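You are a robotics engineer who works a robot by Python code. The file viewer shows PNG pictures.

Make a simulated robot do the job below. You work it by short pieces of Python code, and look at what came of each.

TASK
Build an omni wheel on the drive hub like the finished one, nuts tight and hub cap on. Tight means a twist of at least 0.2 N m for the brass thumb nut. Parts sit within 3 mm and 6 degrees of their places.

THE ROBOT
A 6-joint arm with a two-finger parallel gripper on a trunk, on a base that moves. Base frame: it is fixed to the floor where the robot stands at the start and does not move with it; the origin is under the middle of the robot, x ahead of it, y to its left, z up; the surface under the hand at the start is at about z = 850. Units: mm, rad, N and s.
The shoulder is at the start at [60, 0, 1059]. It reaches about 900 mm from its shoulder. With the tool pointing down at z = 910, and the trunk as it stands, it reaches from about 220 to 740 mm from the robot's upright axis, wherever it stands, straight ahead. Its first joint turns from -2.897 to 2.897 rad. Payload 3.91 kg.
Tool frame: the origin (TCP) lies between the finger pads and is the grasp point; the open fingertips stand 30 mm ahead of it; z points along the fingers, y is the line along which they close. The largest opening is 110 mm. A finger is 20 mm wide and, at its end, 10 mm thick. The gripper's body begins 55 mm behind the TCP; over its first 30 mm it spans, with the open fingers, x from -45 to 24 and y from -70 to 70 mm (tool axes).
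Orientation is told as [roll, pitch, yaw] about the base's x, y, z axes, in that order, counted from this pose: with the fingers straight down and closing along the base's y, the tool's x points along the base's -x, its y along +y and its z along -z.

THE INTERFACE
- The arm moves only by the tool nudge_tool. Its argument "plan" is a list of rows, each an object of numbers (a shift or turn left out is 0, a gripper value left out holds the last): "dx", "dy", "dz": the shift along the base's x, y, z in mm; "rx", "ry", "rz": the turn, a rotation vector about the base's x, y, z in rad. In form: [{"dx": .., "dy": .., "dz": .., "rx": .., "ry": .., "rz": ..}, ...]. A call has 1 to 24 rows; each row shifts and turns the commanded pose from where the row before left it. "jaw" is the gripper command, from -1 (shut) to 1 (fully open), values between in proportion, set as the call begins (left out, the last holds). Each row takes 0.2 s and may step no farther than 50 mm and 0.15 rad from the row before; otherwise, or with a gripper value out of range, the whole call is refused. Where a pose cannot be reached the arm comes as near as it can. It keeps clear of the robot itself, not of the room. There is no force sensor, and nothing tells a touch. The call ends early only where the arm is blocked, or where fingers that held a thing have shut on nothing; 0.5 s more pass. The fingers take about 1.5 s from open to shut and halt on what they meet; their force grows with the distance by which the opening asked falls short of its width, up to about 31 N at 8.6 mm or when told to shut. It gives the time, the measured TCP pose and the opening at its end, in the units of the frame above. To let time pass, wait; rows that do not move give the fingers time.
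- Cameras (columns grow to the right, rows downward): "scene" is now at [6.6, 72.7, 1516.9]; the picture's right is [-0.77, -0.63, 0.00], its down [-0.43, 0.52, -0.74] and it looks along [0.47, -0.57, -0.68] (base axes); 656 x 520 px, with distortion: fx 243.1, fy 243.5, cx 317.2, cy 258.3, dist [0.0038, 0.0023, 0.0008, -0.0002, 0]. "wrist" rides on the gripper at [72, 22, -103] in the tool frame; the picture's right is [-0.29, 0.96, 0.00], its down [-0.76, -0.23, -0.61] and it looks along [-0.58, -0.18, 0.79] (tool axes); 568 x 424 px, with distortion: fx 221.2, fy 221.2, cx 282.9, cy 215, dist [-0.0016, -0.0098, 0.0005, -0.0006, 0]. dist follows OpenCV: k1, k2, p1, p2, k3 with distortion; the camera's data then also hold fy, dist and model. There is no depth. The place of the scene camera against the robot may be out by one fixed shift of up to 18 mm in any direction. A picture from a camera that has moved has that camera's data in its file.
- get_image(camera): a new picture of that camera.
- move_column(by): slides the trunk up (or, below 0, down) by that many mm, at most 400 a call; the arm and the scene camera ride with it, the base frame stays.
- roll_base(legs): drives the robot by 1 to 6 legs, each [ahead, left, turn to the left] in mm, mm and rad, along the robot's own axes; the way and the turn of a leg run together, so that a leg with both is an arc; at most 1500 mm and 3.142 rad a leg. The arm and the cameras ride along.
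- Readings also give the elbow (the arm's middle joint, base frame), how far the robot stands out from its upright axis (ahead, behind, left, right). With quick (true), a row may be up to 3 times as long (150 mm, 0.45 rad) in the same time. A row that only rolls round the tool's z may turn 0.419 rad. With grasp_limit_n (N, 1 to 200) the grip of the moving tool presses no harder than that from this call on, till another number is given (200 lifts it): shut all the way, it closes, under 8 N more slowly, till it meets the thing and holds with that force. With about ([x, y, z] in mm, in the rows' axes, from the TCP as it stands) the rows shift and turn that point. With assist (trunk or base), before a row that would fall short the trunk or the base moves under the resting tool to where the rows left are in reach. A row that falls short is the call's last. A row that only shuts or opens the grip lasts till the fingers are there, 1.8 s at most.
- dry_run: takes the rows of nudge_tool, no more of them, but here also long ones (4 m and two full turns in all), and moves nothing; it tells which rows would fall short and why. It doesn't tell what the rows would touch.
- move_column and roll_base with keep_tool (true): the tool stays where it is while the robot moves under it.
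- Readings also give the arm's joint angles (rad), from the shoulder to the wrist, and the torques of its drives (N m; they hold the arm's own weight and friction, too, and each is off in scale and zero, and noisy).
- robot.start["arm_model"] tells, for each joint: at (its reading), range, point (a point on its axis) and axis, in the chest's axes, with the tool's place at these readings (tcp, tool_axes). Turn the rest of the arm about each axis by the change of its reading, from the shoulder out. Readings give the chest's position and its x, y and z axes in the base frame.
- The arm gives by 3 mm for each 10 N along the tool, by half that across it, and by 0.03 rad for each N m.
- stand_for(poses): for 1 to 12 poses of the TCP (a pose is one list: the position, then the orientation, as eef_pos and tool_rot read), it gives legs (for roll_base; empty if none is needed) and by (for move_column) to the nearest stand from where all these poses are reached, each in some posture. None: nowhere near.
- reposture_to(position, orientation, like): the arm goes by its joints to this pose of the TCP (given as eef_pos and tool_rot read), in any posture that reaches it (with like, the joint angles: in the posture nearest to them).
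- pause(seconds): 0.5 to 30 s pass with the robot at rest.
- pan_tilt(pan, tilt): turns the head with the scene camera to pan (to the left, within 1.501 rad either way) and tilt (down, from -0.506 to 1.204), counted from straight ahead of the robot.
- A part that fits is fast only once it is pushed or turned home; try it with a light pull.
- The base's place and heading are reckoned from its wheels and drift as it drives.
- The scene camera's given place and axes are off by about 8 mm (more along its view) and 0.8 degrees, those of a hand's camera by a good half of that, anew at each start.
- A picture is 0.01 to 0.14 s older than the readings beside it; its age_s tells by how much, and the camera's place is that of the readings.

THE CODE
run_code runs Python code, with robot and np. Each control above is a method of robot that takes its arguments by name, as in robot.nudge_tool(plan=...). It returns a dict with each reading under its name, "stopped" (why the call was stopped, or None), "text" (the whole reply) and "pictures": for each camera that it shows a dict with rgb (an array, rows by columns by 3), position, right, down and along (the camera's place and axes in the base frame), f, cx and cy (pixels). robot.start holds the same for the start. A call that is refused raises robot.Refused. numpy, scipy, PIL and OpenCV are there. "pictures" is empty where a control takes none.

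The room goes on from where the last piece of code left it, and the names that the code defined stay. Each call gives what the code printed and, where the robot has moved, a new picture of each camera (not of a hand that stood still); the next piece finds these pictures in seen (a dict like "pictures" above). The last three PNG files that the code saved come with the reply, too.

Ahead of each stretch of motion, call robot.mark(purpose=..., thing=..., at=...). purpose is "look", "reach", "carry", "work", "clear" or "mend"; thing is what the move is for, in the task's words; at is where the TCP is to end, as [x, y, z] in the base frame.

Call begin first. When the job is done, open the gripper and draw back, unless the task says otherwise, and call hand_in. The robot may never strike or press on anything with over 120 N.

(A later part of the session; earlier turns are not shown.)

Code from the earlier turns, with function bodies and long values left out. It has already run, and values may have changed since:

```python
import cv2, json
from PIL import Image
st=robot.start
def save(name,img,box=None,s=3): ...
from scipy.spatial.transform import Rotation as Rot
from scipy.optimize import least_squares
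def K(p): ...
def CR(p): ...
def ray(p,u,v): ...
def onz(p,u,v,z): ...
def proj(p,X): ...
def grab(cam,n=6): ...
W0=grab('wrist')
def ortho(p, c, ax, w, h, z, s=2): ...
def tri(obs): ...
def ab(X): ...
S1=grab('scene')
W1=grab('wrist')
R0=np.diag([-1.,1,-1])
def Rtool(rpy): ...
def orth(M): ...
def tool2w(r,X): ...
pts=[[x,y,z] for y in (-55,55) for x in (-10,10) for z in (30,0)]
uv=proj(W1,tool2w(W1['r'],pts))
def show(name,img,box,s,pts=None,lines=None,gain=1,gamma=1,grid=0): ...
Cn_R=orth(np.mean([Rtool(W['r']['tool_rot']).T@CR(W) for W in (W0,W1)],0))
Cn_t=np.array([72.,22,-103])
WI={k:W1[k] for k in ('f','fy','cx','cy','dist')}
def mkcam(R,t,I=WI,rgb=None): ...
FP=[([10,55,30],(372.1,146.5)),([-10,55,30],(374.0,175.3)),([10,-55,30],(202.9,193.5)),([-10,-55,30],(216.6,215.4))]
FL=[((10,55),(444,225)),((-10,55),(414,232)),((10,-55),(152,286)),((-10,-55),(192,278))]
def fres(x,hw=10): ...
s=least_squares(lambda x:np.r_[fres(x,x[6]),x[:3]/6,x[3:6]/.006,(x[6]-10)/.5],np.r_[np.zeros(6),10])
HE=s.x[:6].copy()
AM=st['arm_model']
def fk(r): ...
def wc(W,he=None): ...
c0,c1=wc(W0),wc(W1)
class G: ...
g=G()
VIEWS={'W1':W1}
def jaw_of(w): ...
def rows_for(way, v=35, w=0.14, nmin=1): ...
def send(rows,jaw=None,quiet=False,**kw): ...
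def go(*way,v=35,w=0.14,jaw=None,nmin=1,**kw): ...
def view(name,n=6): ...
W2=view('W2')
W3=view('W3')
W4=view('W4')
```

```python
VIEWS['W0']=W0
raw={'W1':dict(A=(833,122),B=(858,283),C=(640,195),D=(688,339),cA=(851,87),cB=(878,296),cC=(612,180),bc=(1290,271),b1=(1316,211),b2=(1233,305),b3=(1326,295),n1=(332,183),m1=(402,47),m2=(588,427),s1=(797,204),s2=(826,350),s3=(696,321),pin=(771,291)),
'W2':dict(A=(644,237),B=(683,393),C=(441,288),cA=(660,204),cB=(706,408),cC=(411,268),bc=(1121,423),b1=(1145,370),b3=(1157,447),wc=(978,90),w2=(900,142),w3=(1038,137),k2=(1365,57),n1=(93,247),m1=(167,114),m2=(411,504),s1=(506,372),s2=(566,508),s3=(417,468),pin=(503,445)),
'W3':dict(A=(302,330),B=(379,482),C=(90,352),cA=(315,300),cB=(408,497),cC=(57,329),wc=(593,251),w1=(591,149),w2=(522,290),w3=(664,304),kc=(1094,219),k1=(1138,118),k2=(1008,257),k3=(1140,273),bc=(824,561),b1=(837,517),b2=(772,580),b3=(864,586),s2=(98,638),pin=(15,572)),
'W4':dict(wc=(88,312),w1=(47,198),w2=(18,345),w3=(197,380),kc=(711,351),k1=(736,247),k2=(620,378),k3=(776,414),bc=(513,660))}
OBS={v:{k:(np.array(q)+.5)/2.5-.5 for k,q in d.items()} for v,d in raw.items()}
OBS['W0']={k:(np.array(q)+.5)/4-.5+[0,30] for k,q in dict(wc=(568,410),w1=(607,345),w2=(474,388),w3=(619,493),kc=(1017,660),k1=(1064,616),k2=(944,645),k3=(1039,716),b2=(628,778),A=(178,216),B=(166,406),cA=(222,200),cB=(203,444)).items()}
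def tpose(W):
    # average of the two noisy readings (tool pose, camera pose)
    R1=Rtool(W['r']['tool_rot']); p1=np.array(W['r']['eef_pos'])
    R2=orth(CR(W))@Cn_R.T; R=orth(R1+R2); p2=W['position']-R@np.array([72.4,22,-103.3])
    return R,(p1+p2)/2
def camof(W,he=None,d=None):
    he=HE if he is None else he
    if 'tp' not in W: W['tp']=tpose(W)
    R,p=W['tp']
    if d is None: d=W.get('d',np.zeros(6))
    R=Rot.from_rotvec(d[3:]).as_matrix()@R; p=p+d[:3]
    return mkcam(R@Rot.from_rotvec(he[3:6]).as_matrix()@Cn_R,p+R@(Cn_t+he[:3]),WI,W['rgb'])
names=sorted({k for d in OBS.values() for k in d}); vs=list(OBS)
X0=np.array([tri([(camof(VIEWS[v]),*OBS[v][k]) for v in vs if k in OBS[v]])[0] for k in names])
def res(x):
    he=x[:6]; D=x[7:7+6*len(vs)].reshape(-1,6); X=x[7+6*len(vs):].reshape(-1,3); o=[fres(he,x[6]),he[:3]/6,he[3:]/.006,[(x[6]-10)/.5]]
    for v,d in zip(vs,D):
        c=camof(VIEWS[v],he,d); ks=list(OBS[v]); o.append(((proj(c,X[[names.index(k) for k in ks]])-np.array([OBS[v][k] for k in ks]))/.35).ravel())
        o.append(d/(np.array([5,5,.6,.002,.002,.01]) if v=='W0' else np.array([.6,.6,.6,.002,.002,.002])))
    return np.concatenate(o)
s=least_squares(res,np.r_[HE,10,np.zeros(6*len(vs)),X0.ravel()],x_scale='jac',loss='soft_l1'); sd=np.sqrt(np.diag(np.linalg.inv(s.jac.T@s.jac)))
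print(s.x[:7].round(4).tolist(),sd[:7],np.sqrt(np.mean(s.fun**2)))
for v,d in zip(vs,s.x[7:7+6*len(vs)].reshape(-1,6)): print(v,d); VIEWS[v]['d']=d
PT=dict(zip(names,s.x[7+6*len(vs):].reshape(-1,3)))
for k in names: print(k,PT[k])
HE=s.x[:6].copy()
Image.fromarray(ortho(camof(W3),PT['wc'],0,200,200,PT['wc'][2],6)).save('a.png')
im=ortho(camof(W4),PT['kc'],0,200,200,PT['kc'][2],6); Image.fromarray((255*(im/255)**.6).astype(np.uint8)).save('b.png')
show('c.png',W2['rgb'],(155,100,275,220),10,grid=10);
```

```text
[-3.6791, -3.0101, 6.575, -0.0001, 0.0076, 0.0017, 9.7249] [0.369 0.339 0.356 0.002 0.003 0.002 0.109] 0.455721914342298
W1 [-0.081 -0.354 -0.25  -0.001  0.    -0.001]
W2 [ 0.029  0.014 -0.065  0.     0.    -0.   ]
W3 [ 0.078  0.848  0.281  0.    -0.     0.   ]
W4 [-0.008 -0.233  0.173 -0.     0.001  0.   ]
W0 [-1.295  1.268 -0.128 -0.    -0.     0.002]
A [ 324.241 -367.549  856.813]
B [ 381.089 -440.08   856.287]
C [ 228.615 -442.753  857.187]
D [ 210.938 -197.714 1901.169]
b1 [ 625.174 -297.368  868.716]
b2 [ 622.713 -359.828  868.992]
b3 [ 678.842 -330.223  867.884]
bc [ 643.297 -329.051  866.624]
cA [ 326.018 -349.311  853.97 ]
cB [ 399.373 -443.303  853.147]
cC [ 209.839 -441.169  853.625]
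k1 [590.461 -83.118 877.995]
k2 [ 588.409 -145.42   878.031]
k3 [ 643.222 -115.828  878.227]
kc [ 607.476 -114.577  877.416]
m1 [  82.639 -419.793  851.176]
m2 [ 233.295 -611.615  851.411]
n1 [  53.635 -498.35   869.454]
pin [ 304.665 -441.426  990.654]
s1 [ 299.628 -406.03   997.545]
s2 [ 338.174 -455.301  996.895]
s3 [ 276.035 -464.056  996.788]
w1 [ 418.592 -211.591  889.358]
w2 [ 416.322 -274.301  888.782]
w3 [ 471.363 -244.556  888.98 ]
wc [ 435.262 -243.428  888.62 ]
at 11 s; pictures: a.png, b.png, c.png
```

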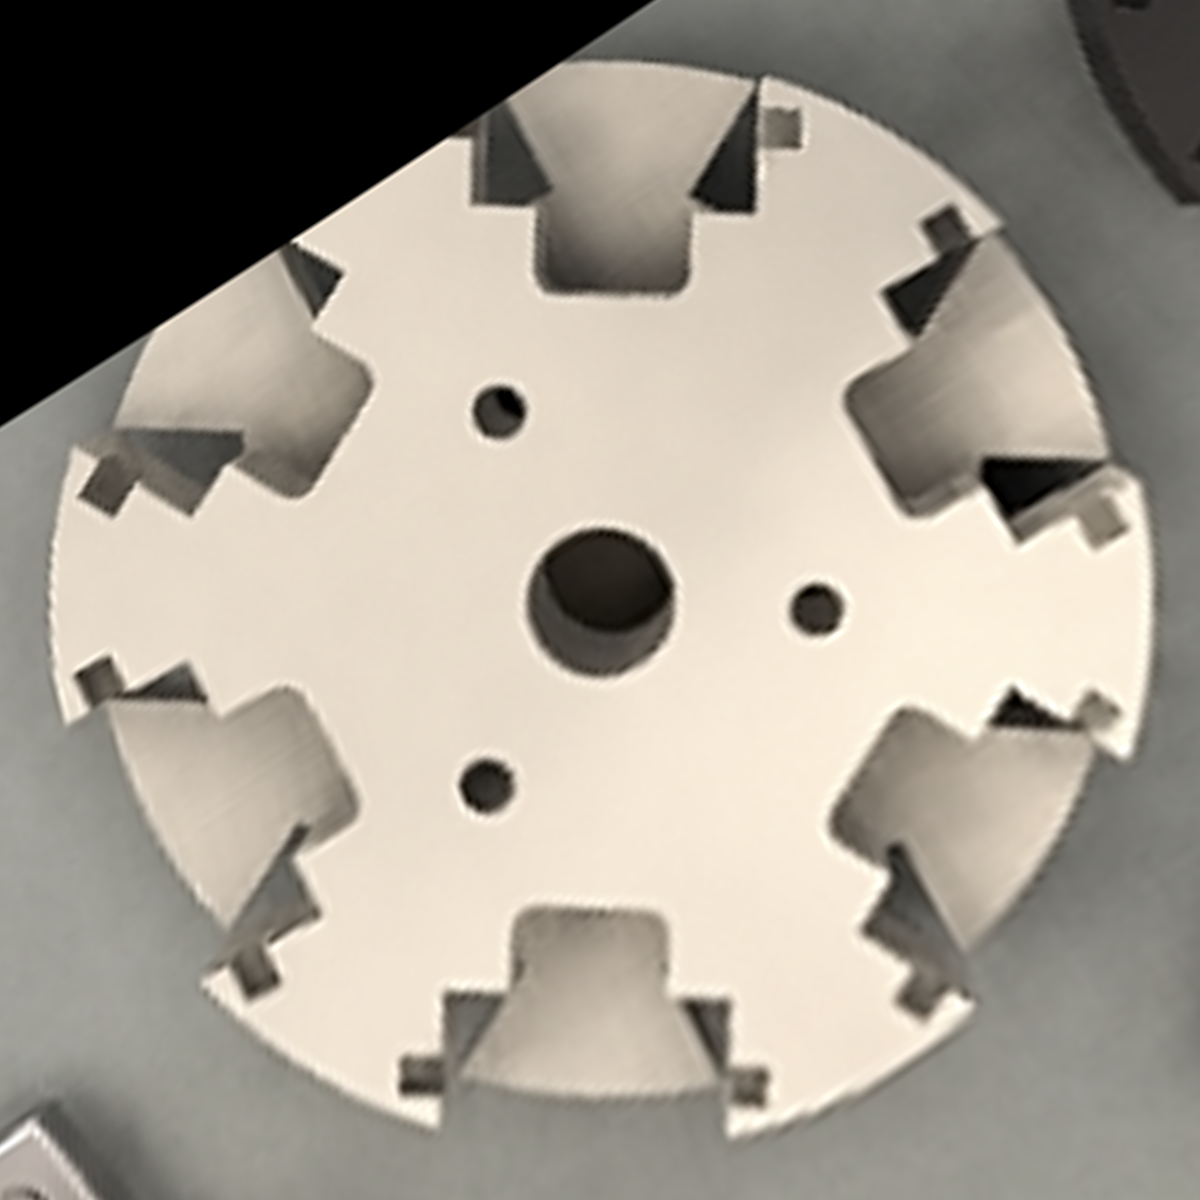

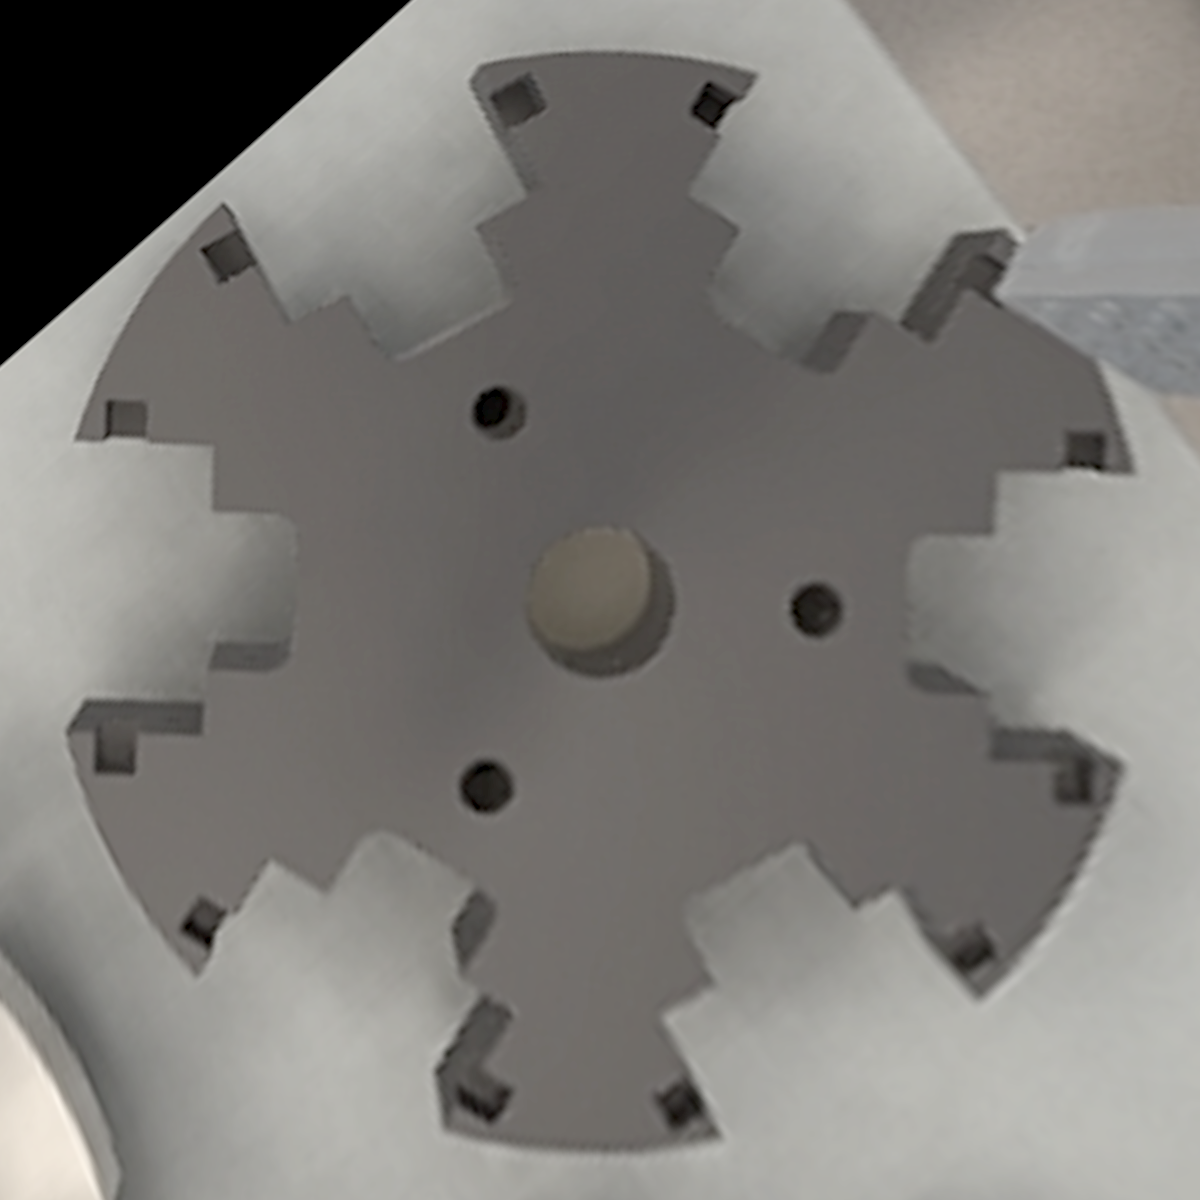

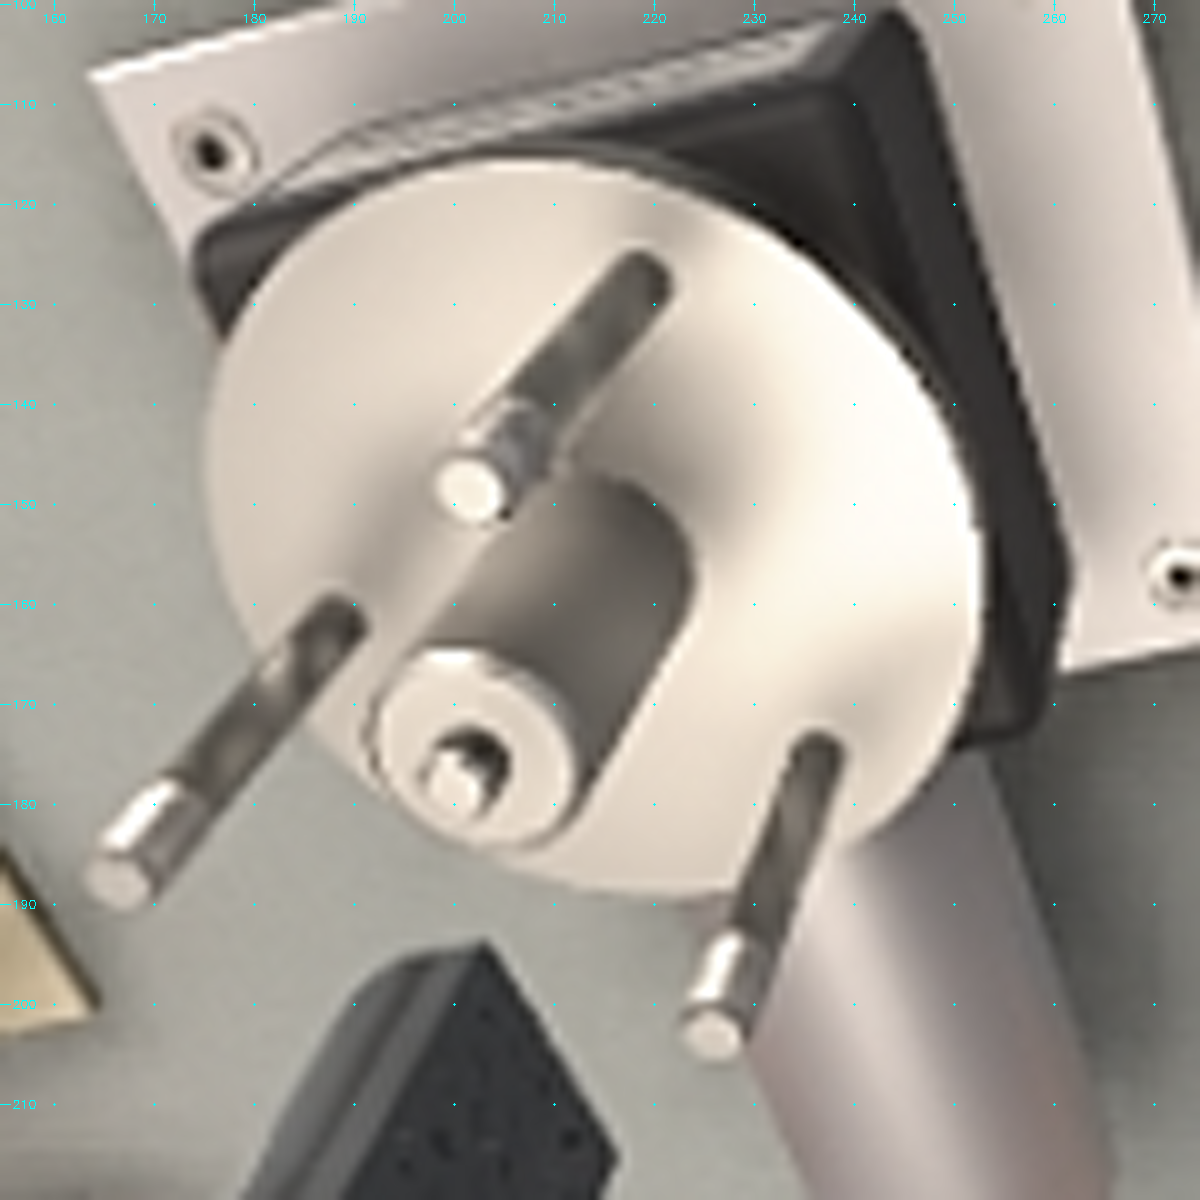

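```python
from scipy.ndimage import map_coordinates, gaussian_filter1d
def gmask(width):
    m=np.zeros((424,568),np.uint8)
    cv2.fillPoly(m,[np.array([(30,424),(70,355),(115,284),(145,281),(195,275),(412,229),(455,217),(495,210),(523,232),(552,272),(540,300),(568,310),(568,424)],np.int32)],1)
    c=mkcam(Rot.from_rotvec(HE[3:]).as_matrix()@Cn_R,Cn_t+HE[:3])
    for sg in (-1,1):
        for th,z0,z1 in ((10,30,5),(17,10,-45)):
            P=[[x,sg*(width/2+y),z] for x in (-10,10) for y in (0,th) for z in (z0,z1)]
            cv2.fillConvexPoly(m,cv2.convexHull(np.round(proj(c,P)).astype(np.int32)),1)
    return cv2.dilate(m,np.ones((5,5),np.uint8))>0
def seg(a,b,step=2.,trim=1.2):
    a=np.array(a,float);b=np.array(b,float);L=np.linalg.norm(b-a);t=(b-a)/L;n=max(2,int((L-2*trim)/step)+1)
    s=np.linspace(trim,L-trim,n); return a+s[:,None]*t,np.tile(t,(n,1))
def arc(c,r,a0=0,a1=2*np.pi,n=24):
    a=a0+(np.arange(n)+.5)/n*(a1-a0); sg=np.sign(a1-a0)
    return np.array(c,float)+r*np.stack([np.cos(a),np.sin(a),0*a],1),sg*np.stack([-np.sin(a),np.cos(a),0*a],1)
def segn(a,b,n,f0=.12,f1=.88):
    a=np.array(a,float);b=np.array(b,float);t=(b-a)/np.linalg.norm(b-a); return a+np.linspace(f0,f1,n)[:,None]*(b-a),np.tile(t,(n,1))
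def cat(L): return np.concatenate([l[0] for l in L]),np.concatenate([l[1] for l in L])
def Rz(a): return np.array([[np.cos(a),-np.sin(a),0],[np.sin(a),np.cos(a),0],[0,0,1]])
DIM=np.array([92,51,13,65.5,23.7,36,4.25,12.25,80,3.5,30.5])
def plate_local(kind,D):
    # material lies to the left of the tangent; holes at angle 0
    R,ni,nh,wi,wh,hr,hd,cr,sr,sw,so=D; xo=np.sqrt(R*R-wh*wh); a=np.arcsin(wh/R); L=[]
    L+=[segn((ni,-nh,0),(ni,nh,0),8,.2,.8),segn((wi,-nh,0),(ni,-nh,0),4,.15,.7),segn((ni,nh,0),(wi,nh,0),4,.3,.85),segn((wi,-wh,0),(wi,-nh,0),4,.2,.8),segn((wi,nh,0),(wi,wh,0),4,.2,.8)]
    if kind=='blue': L+=[segn((xo,-wh,0),(wi,-wh,0),8),segn((wi,wh,0),(xo,wh,0),8)]
    else:
        L+=[segn((sr-sw,-wh,0),(wi,-wh,0),4,.2,.8),segn((wi,wh,0),(sr-sw,wh,0),4,.2,.8)]
        for p,q in [((sr-sw,wh),(sr-sw,so)),((sr-sw,so),(sr+sw,so)),((sr+sw,so),(sr+sw,wh))]:
            L+=[segn((*p,0),(*q,0),2,.35,.65),segn((q[0],-q[1],0),(p[0],-p[1],0),2,.35,.65)]
    L.append(arc((0,0,0),R,a+.03,np.pi/3-a-.03,16)); X,T=cat(L); off=0 if kind=='black' else np.pi/6
    O=[(X@Rz(off+k*np.pi/3).T,T@Rz(off+k*np.pi/3).T) for k in range(6)]
    O+=[arc((hr*np.cos(k*2*np.pi/3),hr*np.sin(k*2*np.pi/3),0),hd,2*np.pi,0,12) for k in range(3)]+[arc((0,0,0),cr,2*np.pi,0,28)]
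    return cat(O)
def place(XT,q):
    R=Rz(q[3]) if len(q)<6 else Rot.from_rotvec([q[4],q[5],0]).as_matrix()@Rz(q[3])
    return XT[0]@R.T+q[:3],XT[1]@R.T
def measure(c,X,T,mask=None,rng=2.5,thr=4,ok=None):
    z=(X-c['position'])@c['along']; uv=proj(c,X); t=proj(c,X+.2*T)-uv; t/=np.linalg.norm(t,axis=1)[:,None]+1e-12; n=np.stack([t[:,1],-t[:,0]],1)
    h,w=c['rgb'].shape[:2]; cc=(X-c['position'])@CR(c)
    good=(z>20)&(np.hypot(cc[:,0],cc[:,1])<1.7*z)&(uv[:,0]>4)&(uv[:,0]<w-5)&(uv[:,1]>4)&(uv[:,1]<h-5)
    if ok is not None: good&=ok
    iu=np.clip(np.round(uv),0,[w-1,h-1]).astype(int)
    if mask is not None: good&=~mask[iu[:,1],iu[:,0]]
    s=np.arange(-rng-1,rng+1.01,.25); P=(uv[:,None]+s[None,:,None]*n[:,None]).astype(np.float32)
    pr=cv2.remap(c['rgb'].astype(np.float32),P[...,0],P[...,1],cv2.INTER_CUBIC)
    gr=np.linalg.norm(gaussian_filter1d(pr,1.6,axis=1,order=1,mode='nearest'),axis=2)*4/np.sqrt(3)
    pk=(gr[:,1:-1]>=gr[:,:-2])&(gr[:,1:-1]>gr[:,2:])&(np.abs(s[1:-1])<=rng)
    sc=np.where(pk,gr[:,1:-1]*np.exp(-s[1:-1]**2/(2*rng*rng*.5)),0); k=sc.argmax(1)+1; i=np.arange(len(X))
    a,b,d=gr[i,k-1],gr[i,k],gr[i,k+1]; off=s[k]+.25*.5*(a-d)/(a-2*b+d-1e-9)
    good&=(sc.max(1)>0)&(b>thr); idx=np.nonzero(good)[0]
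    return idx,(uv+off[:,None]*n)[idx],n[idx]
def plate_ok(c,X,T,thick):
    N=np.stack([T[:,1],-T[:,0],0*T[:,0]],1); front=((c['position']-X)*N).sum(1)>0
    uv=proj(c,X); t=proj(c,X+.2*T)-uv; t/=np.linalg.norm(t,axis=1)[:,None]; e=proj(c,X-[0,0,thick])-uv; wd=np.abs(e[:,0]*t[:,1]-e[:,1]*t[:,0])
    return ~front|(wd>3)
def cyl_sil(c,cx,r,z0,z1,n=8):
    d=c['position'][:2]-cx[:2]; L=np.linalg.norm(d); a=np.arctan2(d[1],d[0]); b=np.arccos(min(r/L,.99)); O=[]
    for sg in (-1,1):
        p=cx[:2]+r*np.array([np.cos(a+sg*b),np.sin(a+sg*b)]); O.append(segn((*p,z0),(*p,z1),n,0,1))
    return O,a,b
def hub_model(c,q,hd):
    # q: x,y,flange z,stud angle ; hd: flange r, stud r, shaft r, stud top, shaft top, stud top r
    L=[arc(q[:3],hd[0],n=60)]
    for k in range(3):
        cx=q[:3]+36*np.array([np.cos(q[3]+k*2*np.pi/3),np.sin(q[3]+k*2*np.pi/3),0]); O,a,b=cyl_sil(c,cx,hd[1],q[2]+3,q[2]+45,10); L+=O+[arc(cx,hd[1],a-b,a+b,5)]
    O,a,b=cyl_sil(c,q[:3],hd[2],q[2]+3,q[2]+45,10); L+=O+[arc(q[:3],hd[2],a-b,a+b,12)]
    return cat(L)
def rect(q):
    w,h=q[4],q[5]; P=[(-w,-h,0),(w,-h,0),(w,h,0),(-w,h,0)]
    return place(cat([segn(P[i],P[(i+1)%4],30,.03,.97) for i in range(4)]),q[:4])
for W in VIEWS.values(): W['mask']=gmask(W['r']['grip_width'])
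c1,c2,c3=camof(W1),camof(W2),camof(W3)
print(tri([(c1,313,75.5),(c2,218.7,127.6),(c3,48.5,172)]),tri([(c1,321.8,124),(c2,236.3,175.5),(c3,82.5,217.5)]))
hc=(PT['s1']+PT['s2']+PT['s3'])/3; print(hc,[np.degrees(np.arctan2(*(PT[k]-hc)[1::-1])) for k in ('s1','s2','s3')])
print(np.linalg.norm(PT['cA']-PT['cB']),np.linalg.norm(PT['cA']-PT['cC']),(PT['cB']+PT['cC'])/2,np.arctan2(*(PT['cB']-PT['cA'])[1::-1]))
print([onz(c1,u,v,851) for u,v in [(160.5,18.5),(235,170.5),(97,212.7),(-2,105)]])
```

```text
(array([ 300.286, -405.379,  934.475]), [0.3639238905876579, 0.9292668971257919, 0.5750752767648469]) (array([ 337.654, -454.81 ,  933.54 ]), [0.7292888778075968, 0.29885836769312646, 0.7624109357397176])
[ 304.612 -441.796  997.076] [np.float64(97.9341606635562), np.float64(-21.919323738259276), np.float64(-142.0827105267954)]
119.23165251782748 148.10680038296354 [ 304.606 -442.236  853.386] -0.9080970379001311
[array([  82.49 , -419.725,  851.   ]), array([ 233.527, -611.825,  851.   ]), array([ -43.098, -827.838,  851.   ]), array([-187.02, -631.22,  851.  ])]
at 11 s; pictures: none, as the robot has not moved
```

```python
M=dict(he=HE.copy(),fw=np.array([9.73]),dim=DIM.copy(),black=np.r_[PT['kc'][:2],878,-.035],white=np.r_[PT['wc'][:2],889,-.035],blue=np.r_[642.3,-329.1,868.5,-.035],
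 hub=np.array([304.6,-441.8,934,np.radians(-22)]),hd=np.array([46,3.5,11.5]),base=np.array([304.6,-442.2,853.6,-.908,59.6,74]),mat=np.array([20,-623.5,851,-.908,122,175.5]))
TH=dict(black=14,white=14,blue=5)
def model(o,c,M):
    if o in TH: return place(plate_local(o,M['dim']),M[o])
    if o=='hub': return hub_model(c,M['hub'],M['hd'])
    if o in ('base','mat'): return rect(M[o])
def overlay(name,W,objs,box=None,s=2.5,**k):
    c=camof(W); P=[]
    for o in objs:
        X=model(o,c,M)[0] if isinstance(o,str) else o
        cc=(X-c['position'])@CR(c); P.append(proj(c,X[np.hypot(cc[:,0],cc[:,1])<1.7*cc[:,2]]))
    return show(name,W['rgb'],box,s,np.concatenate(P),**k)
overlay('a.png',W2,['hub','base'],(150,70,300,220),7);overlay('b.png',W1,['hub','base','mat','blue','white']);
```

```text
at 11 s; pictures: a.png, b.png
```

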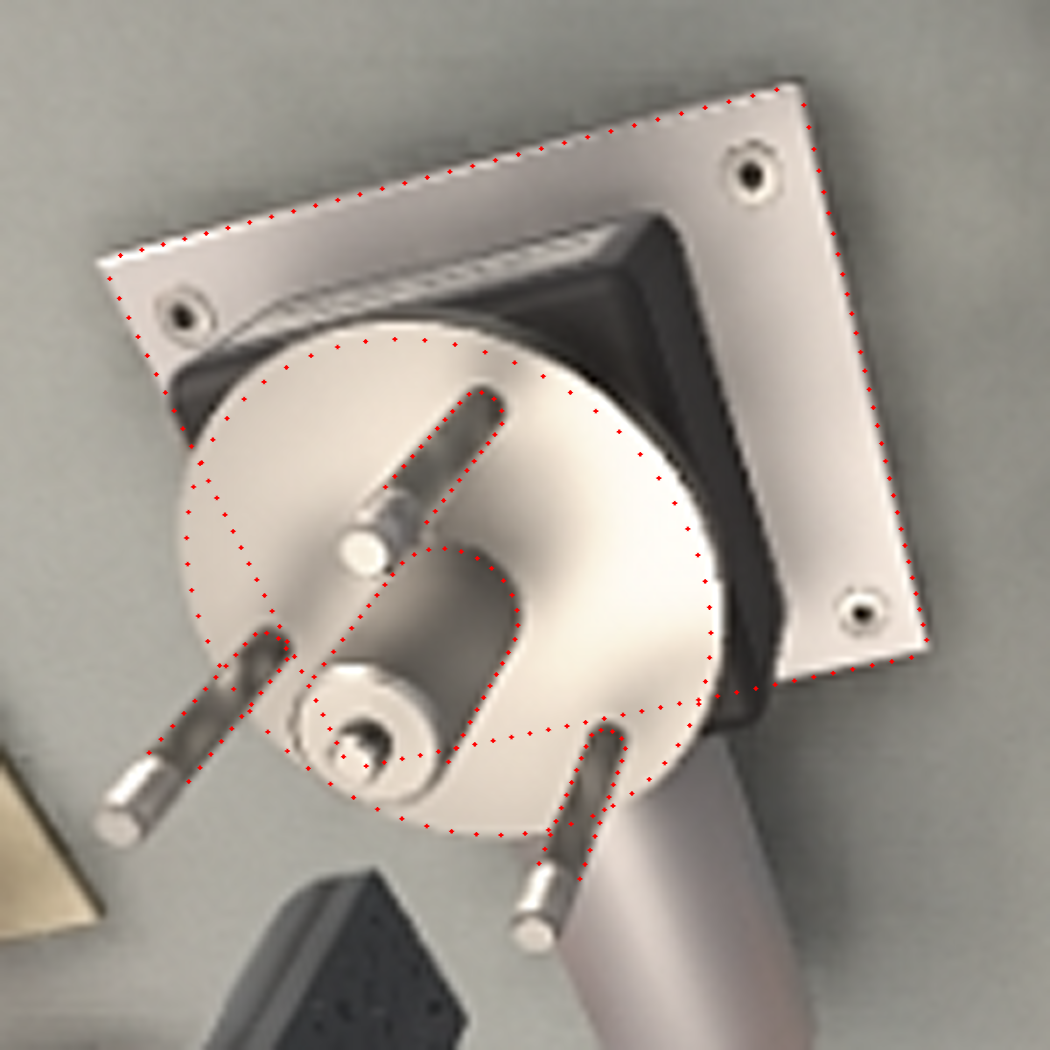

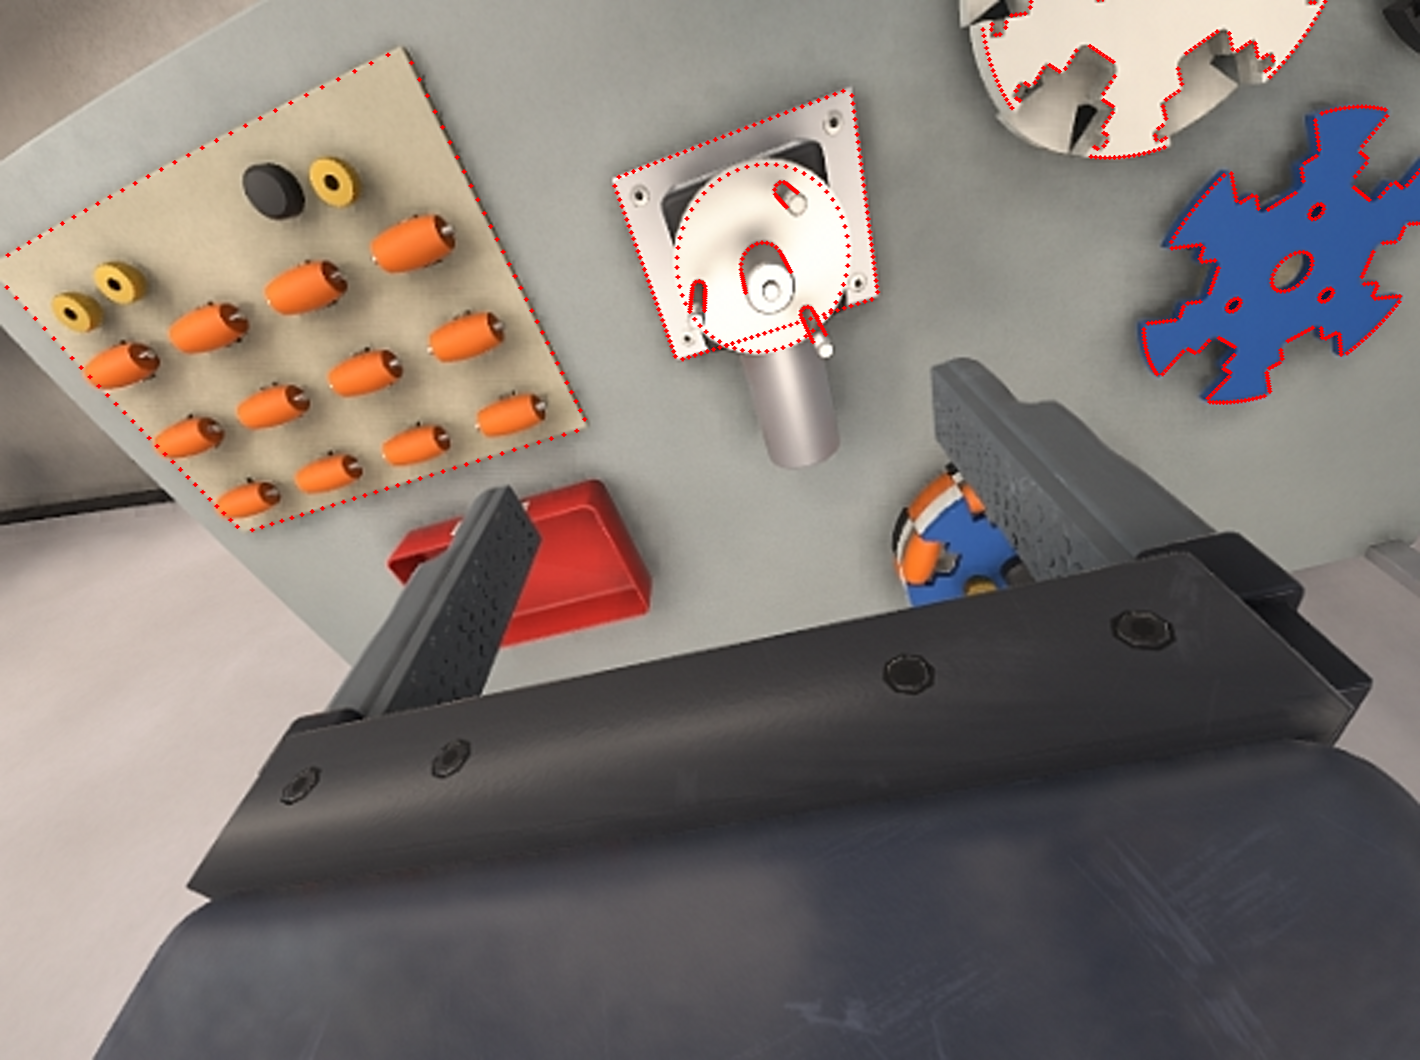

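```python
import time
M['hd'][0]=48; M['hub'][2]=932.5
W0['objs']=['black','white','blue','base'];W1['objs']=['hub','base','mat','blue','white'];W2['objs']=['hub','base','mat','blue','white','black'];W3['objs']=['hub','base','blue','white','black'];W4['objs']=['blue','white','black']
_pl={}
def plate_c(kind,D):
    k=(kind,D.tobytes())
    if k not in _pl:
        if len(_pl)>300: _pl.clear()
        _pl[k]=plate_local(kind,D)
    return _pl[k]
EXTRA={}
def model(o,c,M):
    k=o.split('_')[0]
    if k in TH: return place(plate_c(k,M['dim_'+k]),M[o])
    if o=='hub': return hub_model(c,M['hub'],M['hd'])
    if o in ('base','mat'): return rect(M[o])
    return EXTRA[k](o,c,M)
for k in TH: M['dim_'+k]=DIM.copy()
SIG=np.array([.5,.5,.5,.0015,.0015,.0015])
def fit(vs,keys,rngs=(2.5,1.5),free_views=True,objs=None,prior=None,verbose=True,sig=.4):
    global HE
    for rng in rngs:
        E={}
        for v in vs:
            W=VIEWS[v]; c=camof(W,M['he'])
            for o in (objs or W['objs']):
                X,T=model(o,c,M); k=o.split('_')[0]
                E[v,o]=measure(c,X,T,W.get('mask_'+o,W['mask']),rng,ok=plate_ok(c,X,T,TH[k]) if k in TH else None)
        x0=np.concatenate([M[k] for k in keys]+([VIEWS[v].get('d',np.zeros(6)) for v in vs] if free_views else []))
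        def unpack(x):
            m=dict(M); i=0
            for k in keys: m[k]=x[i:i+len(M[k])]; i+=len(M[k])
            return m,(x[i:].reshape(-1,6) if free_views else [VIEWS[v].get('d',np.zeros(6)) for v in vs])
        def res(x,rep=False):
            m,D=unpack(x); out=[]
            if 'he' in keys: out+=[fres(m['he'],m['fw'][0]),m['he'][:3]/6,m['he'][3:]/.006,(m['fw']-10)/.5]
            for k in keys:
                if k.startswith('dim_'): out.append((m[k]-DIM)/.5)
            if prior: out.append(prior(m))
            for v,d in zip(vs,D):
                c=camof(VIEWS[v],m['he'],d); out.append(d/(np.array([5,5,.6,.002,.002,.01]) if v=='W0' else SIG))
                for o in (objs or VIEWS[v]['objs']):
                    idx,e,n=E[v,o]
                    if len(idx)==0: continue
                    r=((proj(c,model(o,c,m)[0][idx])-e)*n).sum(1)
                    if rep: print('  ',v,o,len(idx),'med|r| %.2f'%np.median(np.abs(r)),end=';')
                    r=r/.25; out.append(np.sign(r)*np.sqrt(np.log1p(r*r))*.25/sig)
            return np.concatenate(out)
        s=least_squares(res,x0,x_scale='jac',max_nfev=12,ftol=1e-5); m,D=unpack(s.x)
        for k in keys: M[k]=m[k].copy()
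        for v,d in zip(vs,D): VIEWS[v]['d']=np.array(d)
        HE=M['he']
    if verbose:
        res(s.x,True); print(); sd=np.sqrt(np.diag(np.linalg.pinv(s.jac.T@s.jac))); ms,Ds=unpack(sd)
        for k in keys: print(k,M[k].round(4).tolist(),'+-',ms[k].round(3).tolist())
        if free_views:
            for v,d in zip(vs,Ds): print(v,VIEWS[v]['d'].round(4).tolist(),'+-',d.round(4).tolist())
    return s
t0=time.time()
fit(['W0','W1','W2','W3','W4'],['he','fw','dim_black','dim_white','dim_blue','black','white','blue','hub','hd','base','mat']); print(time.time()-t0)
overlay('a.png',W2,['hub'],(150,100,270,220),9);overlay('b.png',W3,['hub'],(0,130,140,270),8);overlay('c.png',W4,['black'],(170,0,400,230),5,gamma=.6);
```

```text
W0 black 246 med|r| 0.12;   W0 white 335 med|r| 0.08;   W0 blue 69 med|r| 0.12;   W0 base 56 med|r| 0.12;   W1 hub 165 med|r| 0.12;   W1 base 108 med|r| 0.10;   W1 mat 115 med|r| 0.07;   W1 blue 181 med|r| 0.09;   W1 white 138 med|r| 0.08;   W2 hub 165 med|r| 0.09;   W2 base 96 med|r| 0.13;   W2 mat 71 med|r| 0.09;   W2 blue 108 med|r| 0.07;   W2 white 173 med|r| 0.08;   W2 black 107 med|r| 0.10;   W3 hub 149 med|r| 0.17;   W3 base 95 med|r| 0.11;   W3 blue 150 med|r| 0.11;   W3 white 327 med|r| 0.08;   W3 black 316 med|r| 0.11;   W4 blue 32 med|r| 0.08;   W4 white 261 med|r| 0.08;   W4 black 334 med|r| 0.12;
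he [-3.4983, -2.9855, 6.7981, 0.0002, 0.0056, 0.0019] +- [0.155, 0.168, 0.231, 0.001, 0.001, 0.001]
fw [9.7458] +- [0.094]
dim_black [91.8416, 50.9959, 13.0263, 65.472, 24.0207, 36.0163, 4.3975, 12.4095, 80.0385, 3.3889, 31.0001] +- [0.115, 0.08, 0.051, 0.09, 0.057, 0.086, 0.054, 0.073, 0.108, 0.053, 0.081]
dim_white [91.8926, 50.937, 13.0806, 65.4343, 24.0313, 36.0236, 4.4224, 12.3985, 79.954, 3.4358, 31.013] +- [0.095, 0.066, 0.042, 0.076, 0.05, 0.076, 0.049, 0.051, 0.09, 0.045, 0.069]
dim_blue [91.8879, 51.0132, 12.9395, 65.5172, 24.0503, 36.0391, 4.1773, 12.3361, 80.0, 3.5, 30.5] +- [0.131, 0.125, 0.11, 0.135, 0.094, 0.172, 0.132, 0.14, 0.5, 0.5, 0.5]
black [607.8225, -115.3266, 877.5404, -0.0331] +- [0.411, 0.356, 0.45, 0.001]
white [435.5125, -244.1326, 888.549, -0.0336] +- [0.297, 0.296, 0.429, 0.001]
blue [642.2033, -329.6351, 868.5245, -0.0329] +- [0.399, 0.387, 0.479, 0.001]
hub [304.7633, -441.9312, 931.6443, -0.382] +- [0.341, 0.379, 0.422, 0.002]
hd [48.015, 3.6084, 11.8184] +- [0.069, 0.04, 0.059]
base [304.4235, -442.0183, 853.9949, -0.9067, 59.4589, 74.0105] +- [0.367, 0.418, 0.484, 0.002, 0.103, 0.103]
mat [18.5711, -624.6019, 849.7095, -0.907, 122.2316, 175.6919] +- [0.901, 0.945, 0.887, 0.001, 0.301, 0.496]
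W0 [-1.7135, 1.5913, 0.0786, -0.0007, 0.0007, 0.0017] +- [0.5695, 0.4209, 0.343, 0.001, 0.0011, 0.0009]
W1 [0.013, -0.2351, -0.2404, -0.0009, 0.0005, -0.0004] +- [0.346, 0.3633, 0.3278, 0.0009, 0.0008, 0.0008]
W2 [0.1567, -0.0626, -0.3146, 0.0001, 0.0003, -0.0006] +- [0.2832, 0.3063, 0.2642, 0.0009, 0.0008, 0.0007]
W3 [-0.1547, 0.724, 0.313, 0.0001, -0.0006, 0.0003] +- [0.2742, 0.2803, 0.2521, 0.0008, 0.0008, 0.0007]
W4 [0.0033, -0.4427, 0.1883, -0.0003, -0.0002, 0.0003] +- [0.362, 0.3654, 0.2846, 0.0009, 0.0009, 0.0008]
3.984269380569458
at 11 s; pictures: a.png, b.png, c.png
```

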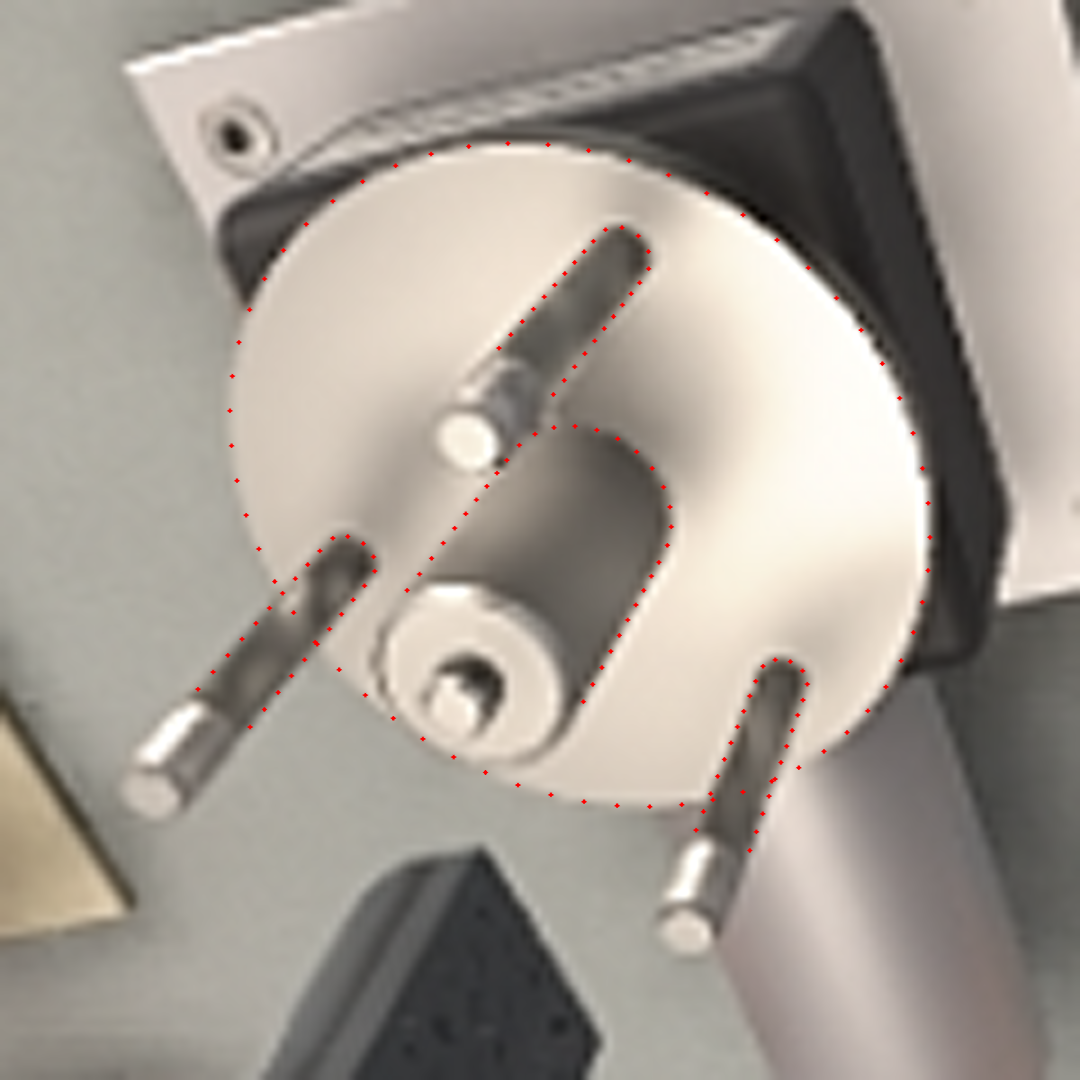

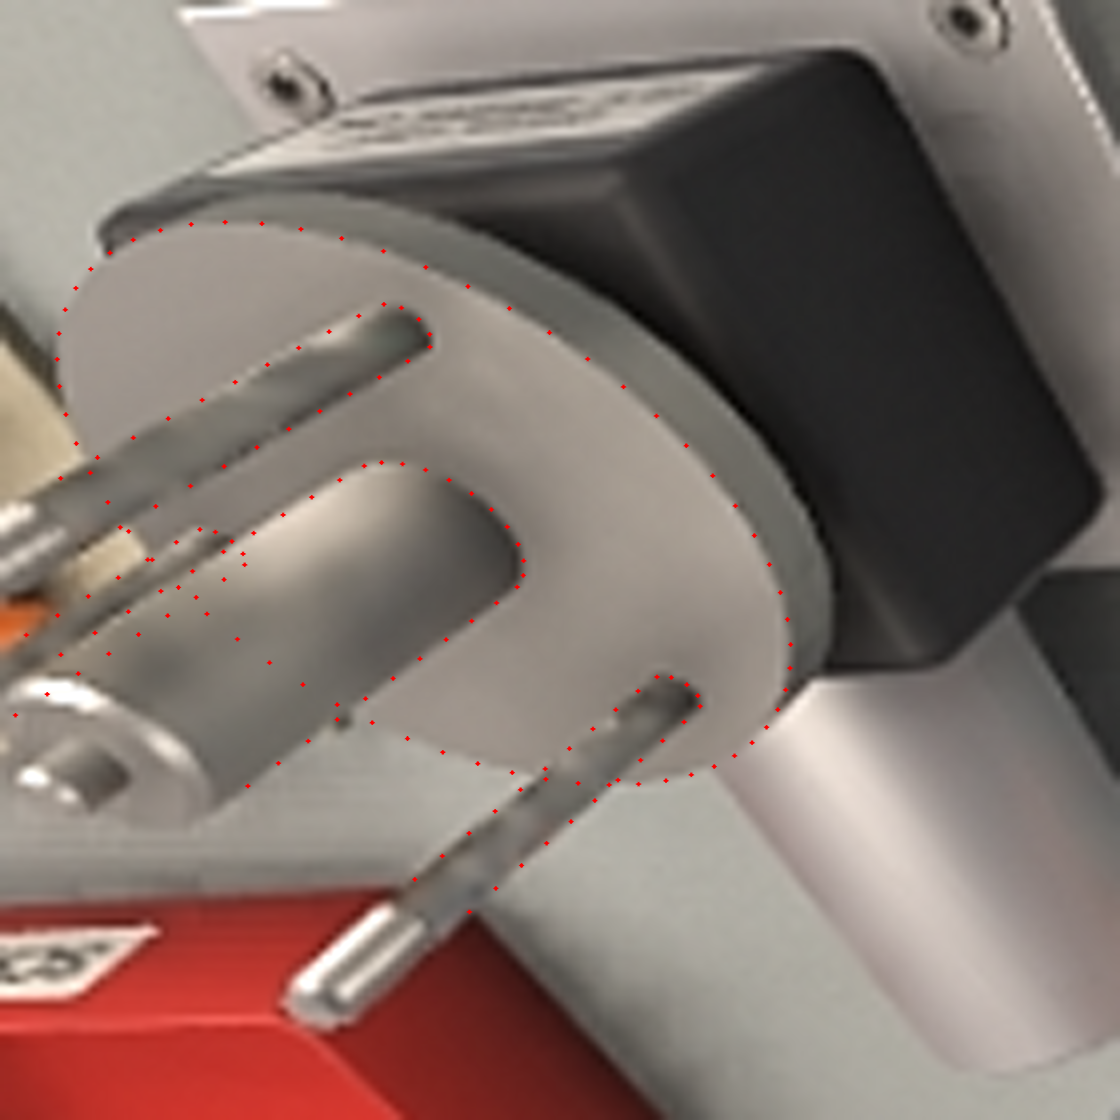

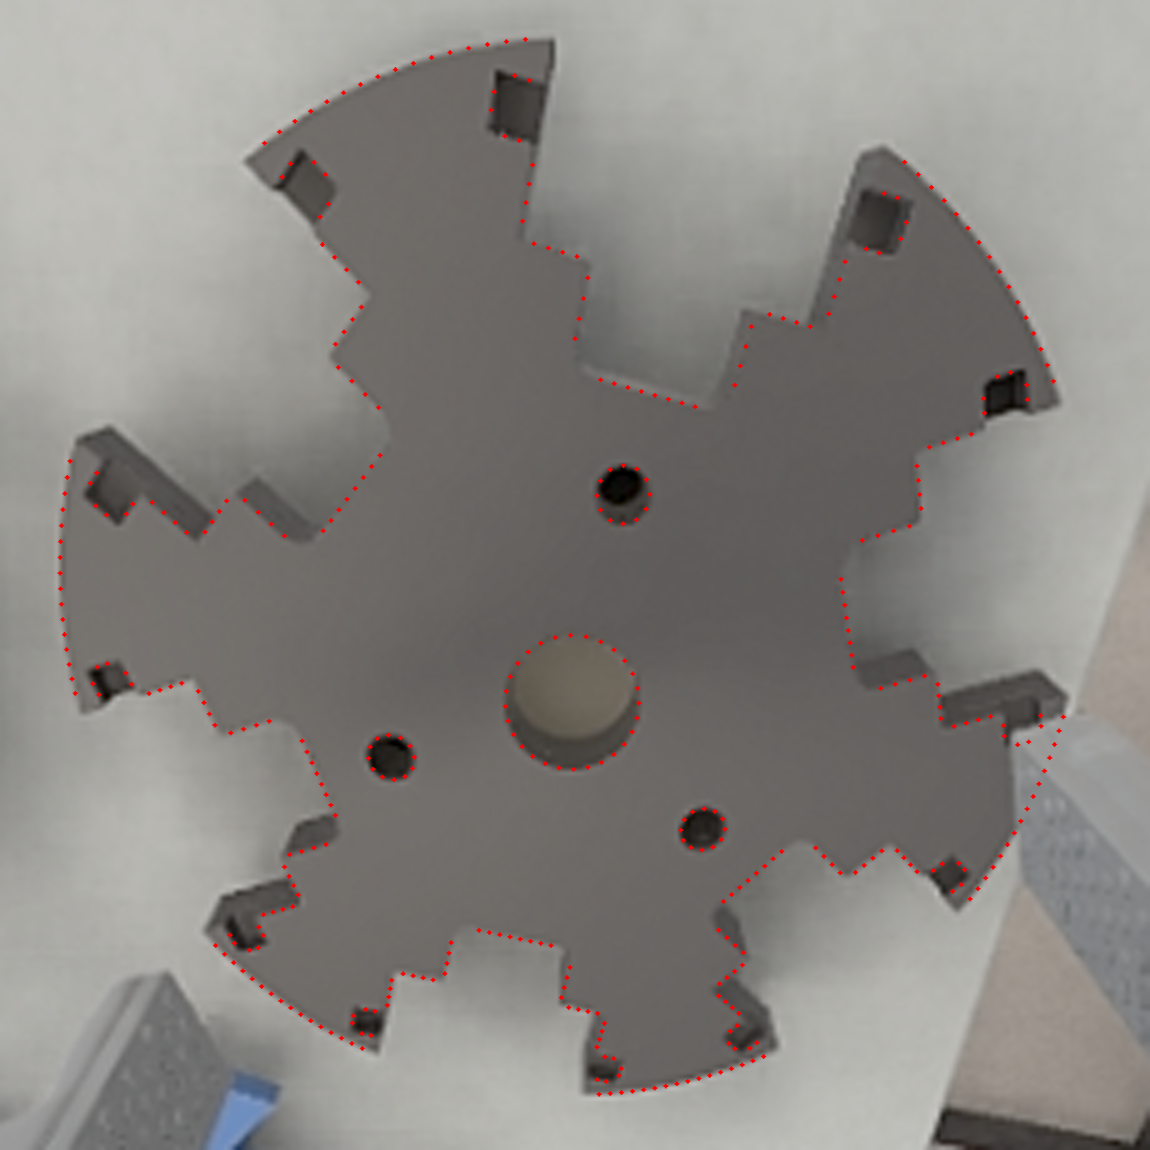

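```python
def test(W):
    if 'tp' not in W: W['tp']=tpose(W)
    R,p=W['tp']; d=W.get('d',np.zeros(6)); R=Rot.from_rotvec(d[3:]).as_matrix()@R
    return p+d[:3],R,Rot.from_matrix(R@R0).as_euler('xyz')
def wrap(a): return (a+np.pi)%(2*np.pi)-np.pi
def setoff(W):
    p,R,e=test(W); g.off=np.r_[p-W['cmd'][0],wrap(e[2]-W['cmd'][1])]; print('est',p.round(2),e.round(4).tolist(),'off',g.off)
def T(x,y,z,yaw): return np.array([x,y,z,yaw])-g.off
def view(name,objs=None,n=6):
    W=grab('wrist',n); W['r']=g.r; W['cmd']=(g.p.copy(),g.yaw); VIEWS[name]=W; W['mask']=gmask(g.r['grip_width']); W['objs']=objs; W['name']=name; return W
setoff(W4)
robot.mark(purpose='reach',thing='black plate',at=[607.8,-115.3,894])
rows,_=rows_for([T(607.8,-115.3,935,-.5567),T(607.8,-115.3,894,-.5567)],v=20)
rows[0]['ry']=-.003
send(rows)
W5=view('W5',['black','white']); fit(['W5'],['black'],prior=lambda m:(m['black']-M['black'])/[.01,.01,.01,.0001]); setoff(W5)
overlay('a.png',W5,['black','white'],gamma=.7);
```

```text
est [ 610.52 -116.24  986.58] [0.0001, 0.004, -0.5466] off [-1.482 -0.239  1.58  -0.002]
t 12.8 cmd [ 609.3 -115.1  892.4] -0.555 meas [607.7, -113.6, 893.7] [-0.004, -0.004, -0.556] d [-1.6  1.5  1.3] w 110.2 tq [1.82, -20.3, -0.04, -6.23, 0.01, -0.03, 0.2] q7 0.586
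   W5 black 212 med|r| 0.16;   W5 white 77 med|r| 0.06;
black [607.8244, -115.3267, 877.54, -0.0331] +- [0.01, 0.01, 0.01, 0.0]
W5 [-0.1817, -0.1923, -0.1669, 0.0001, -0.0005, 0.001] +- [0.0322, 0.0324, 0.0499, 0.0005, 0.0007, 0.0003]
est [ 607.3  -114.7   892.89] [-0.0035, -0.0023, -0.5546] off [-1.983  0.363  0.473  0.   ]
at 13 s; pictures: scene, wrist, a.png
```

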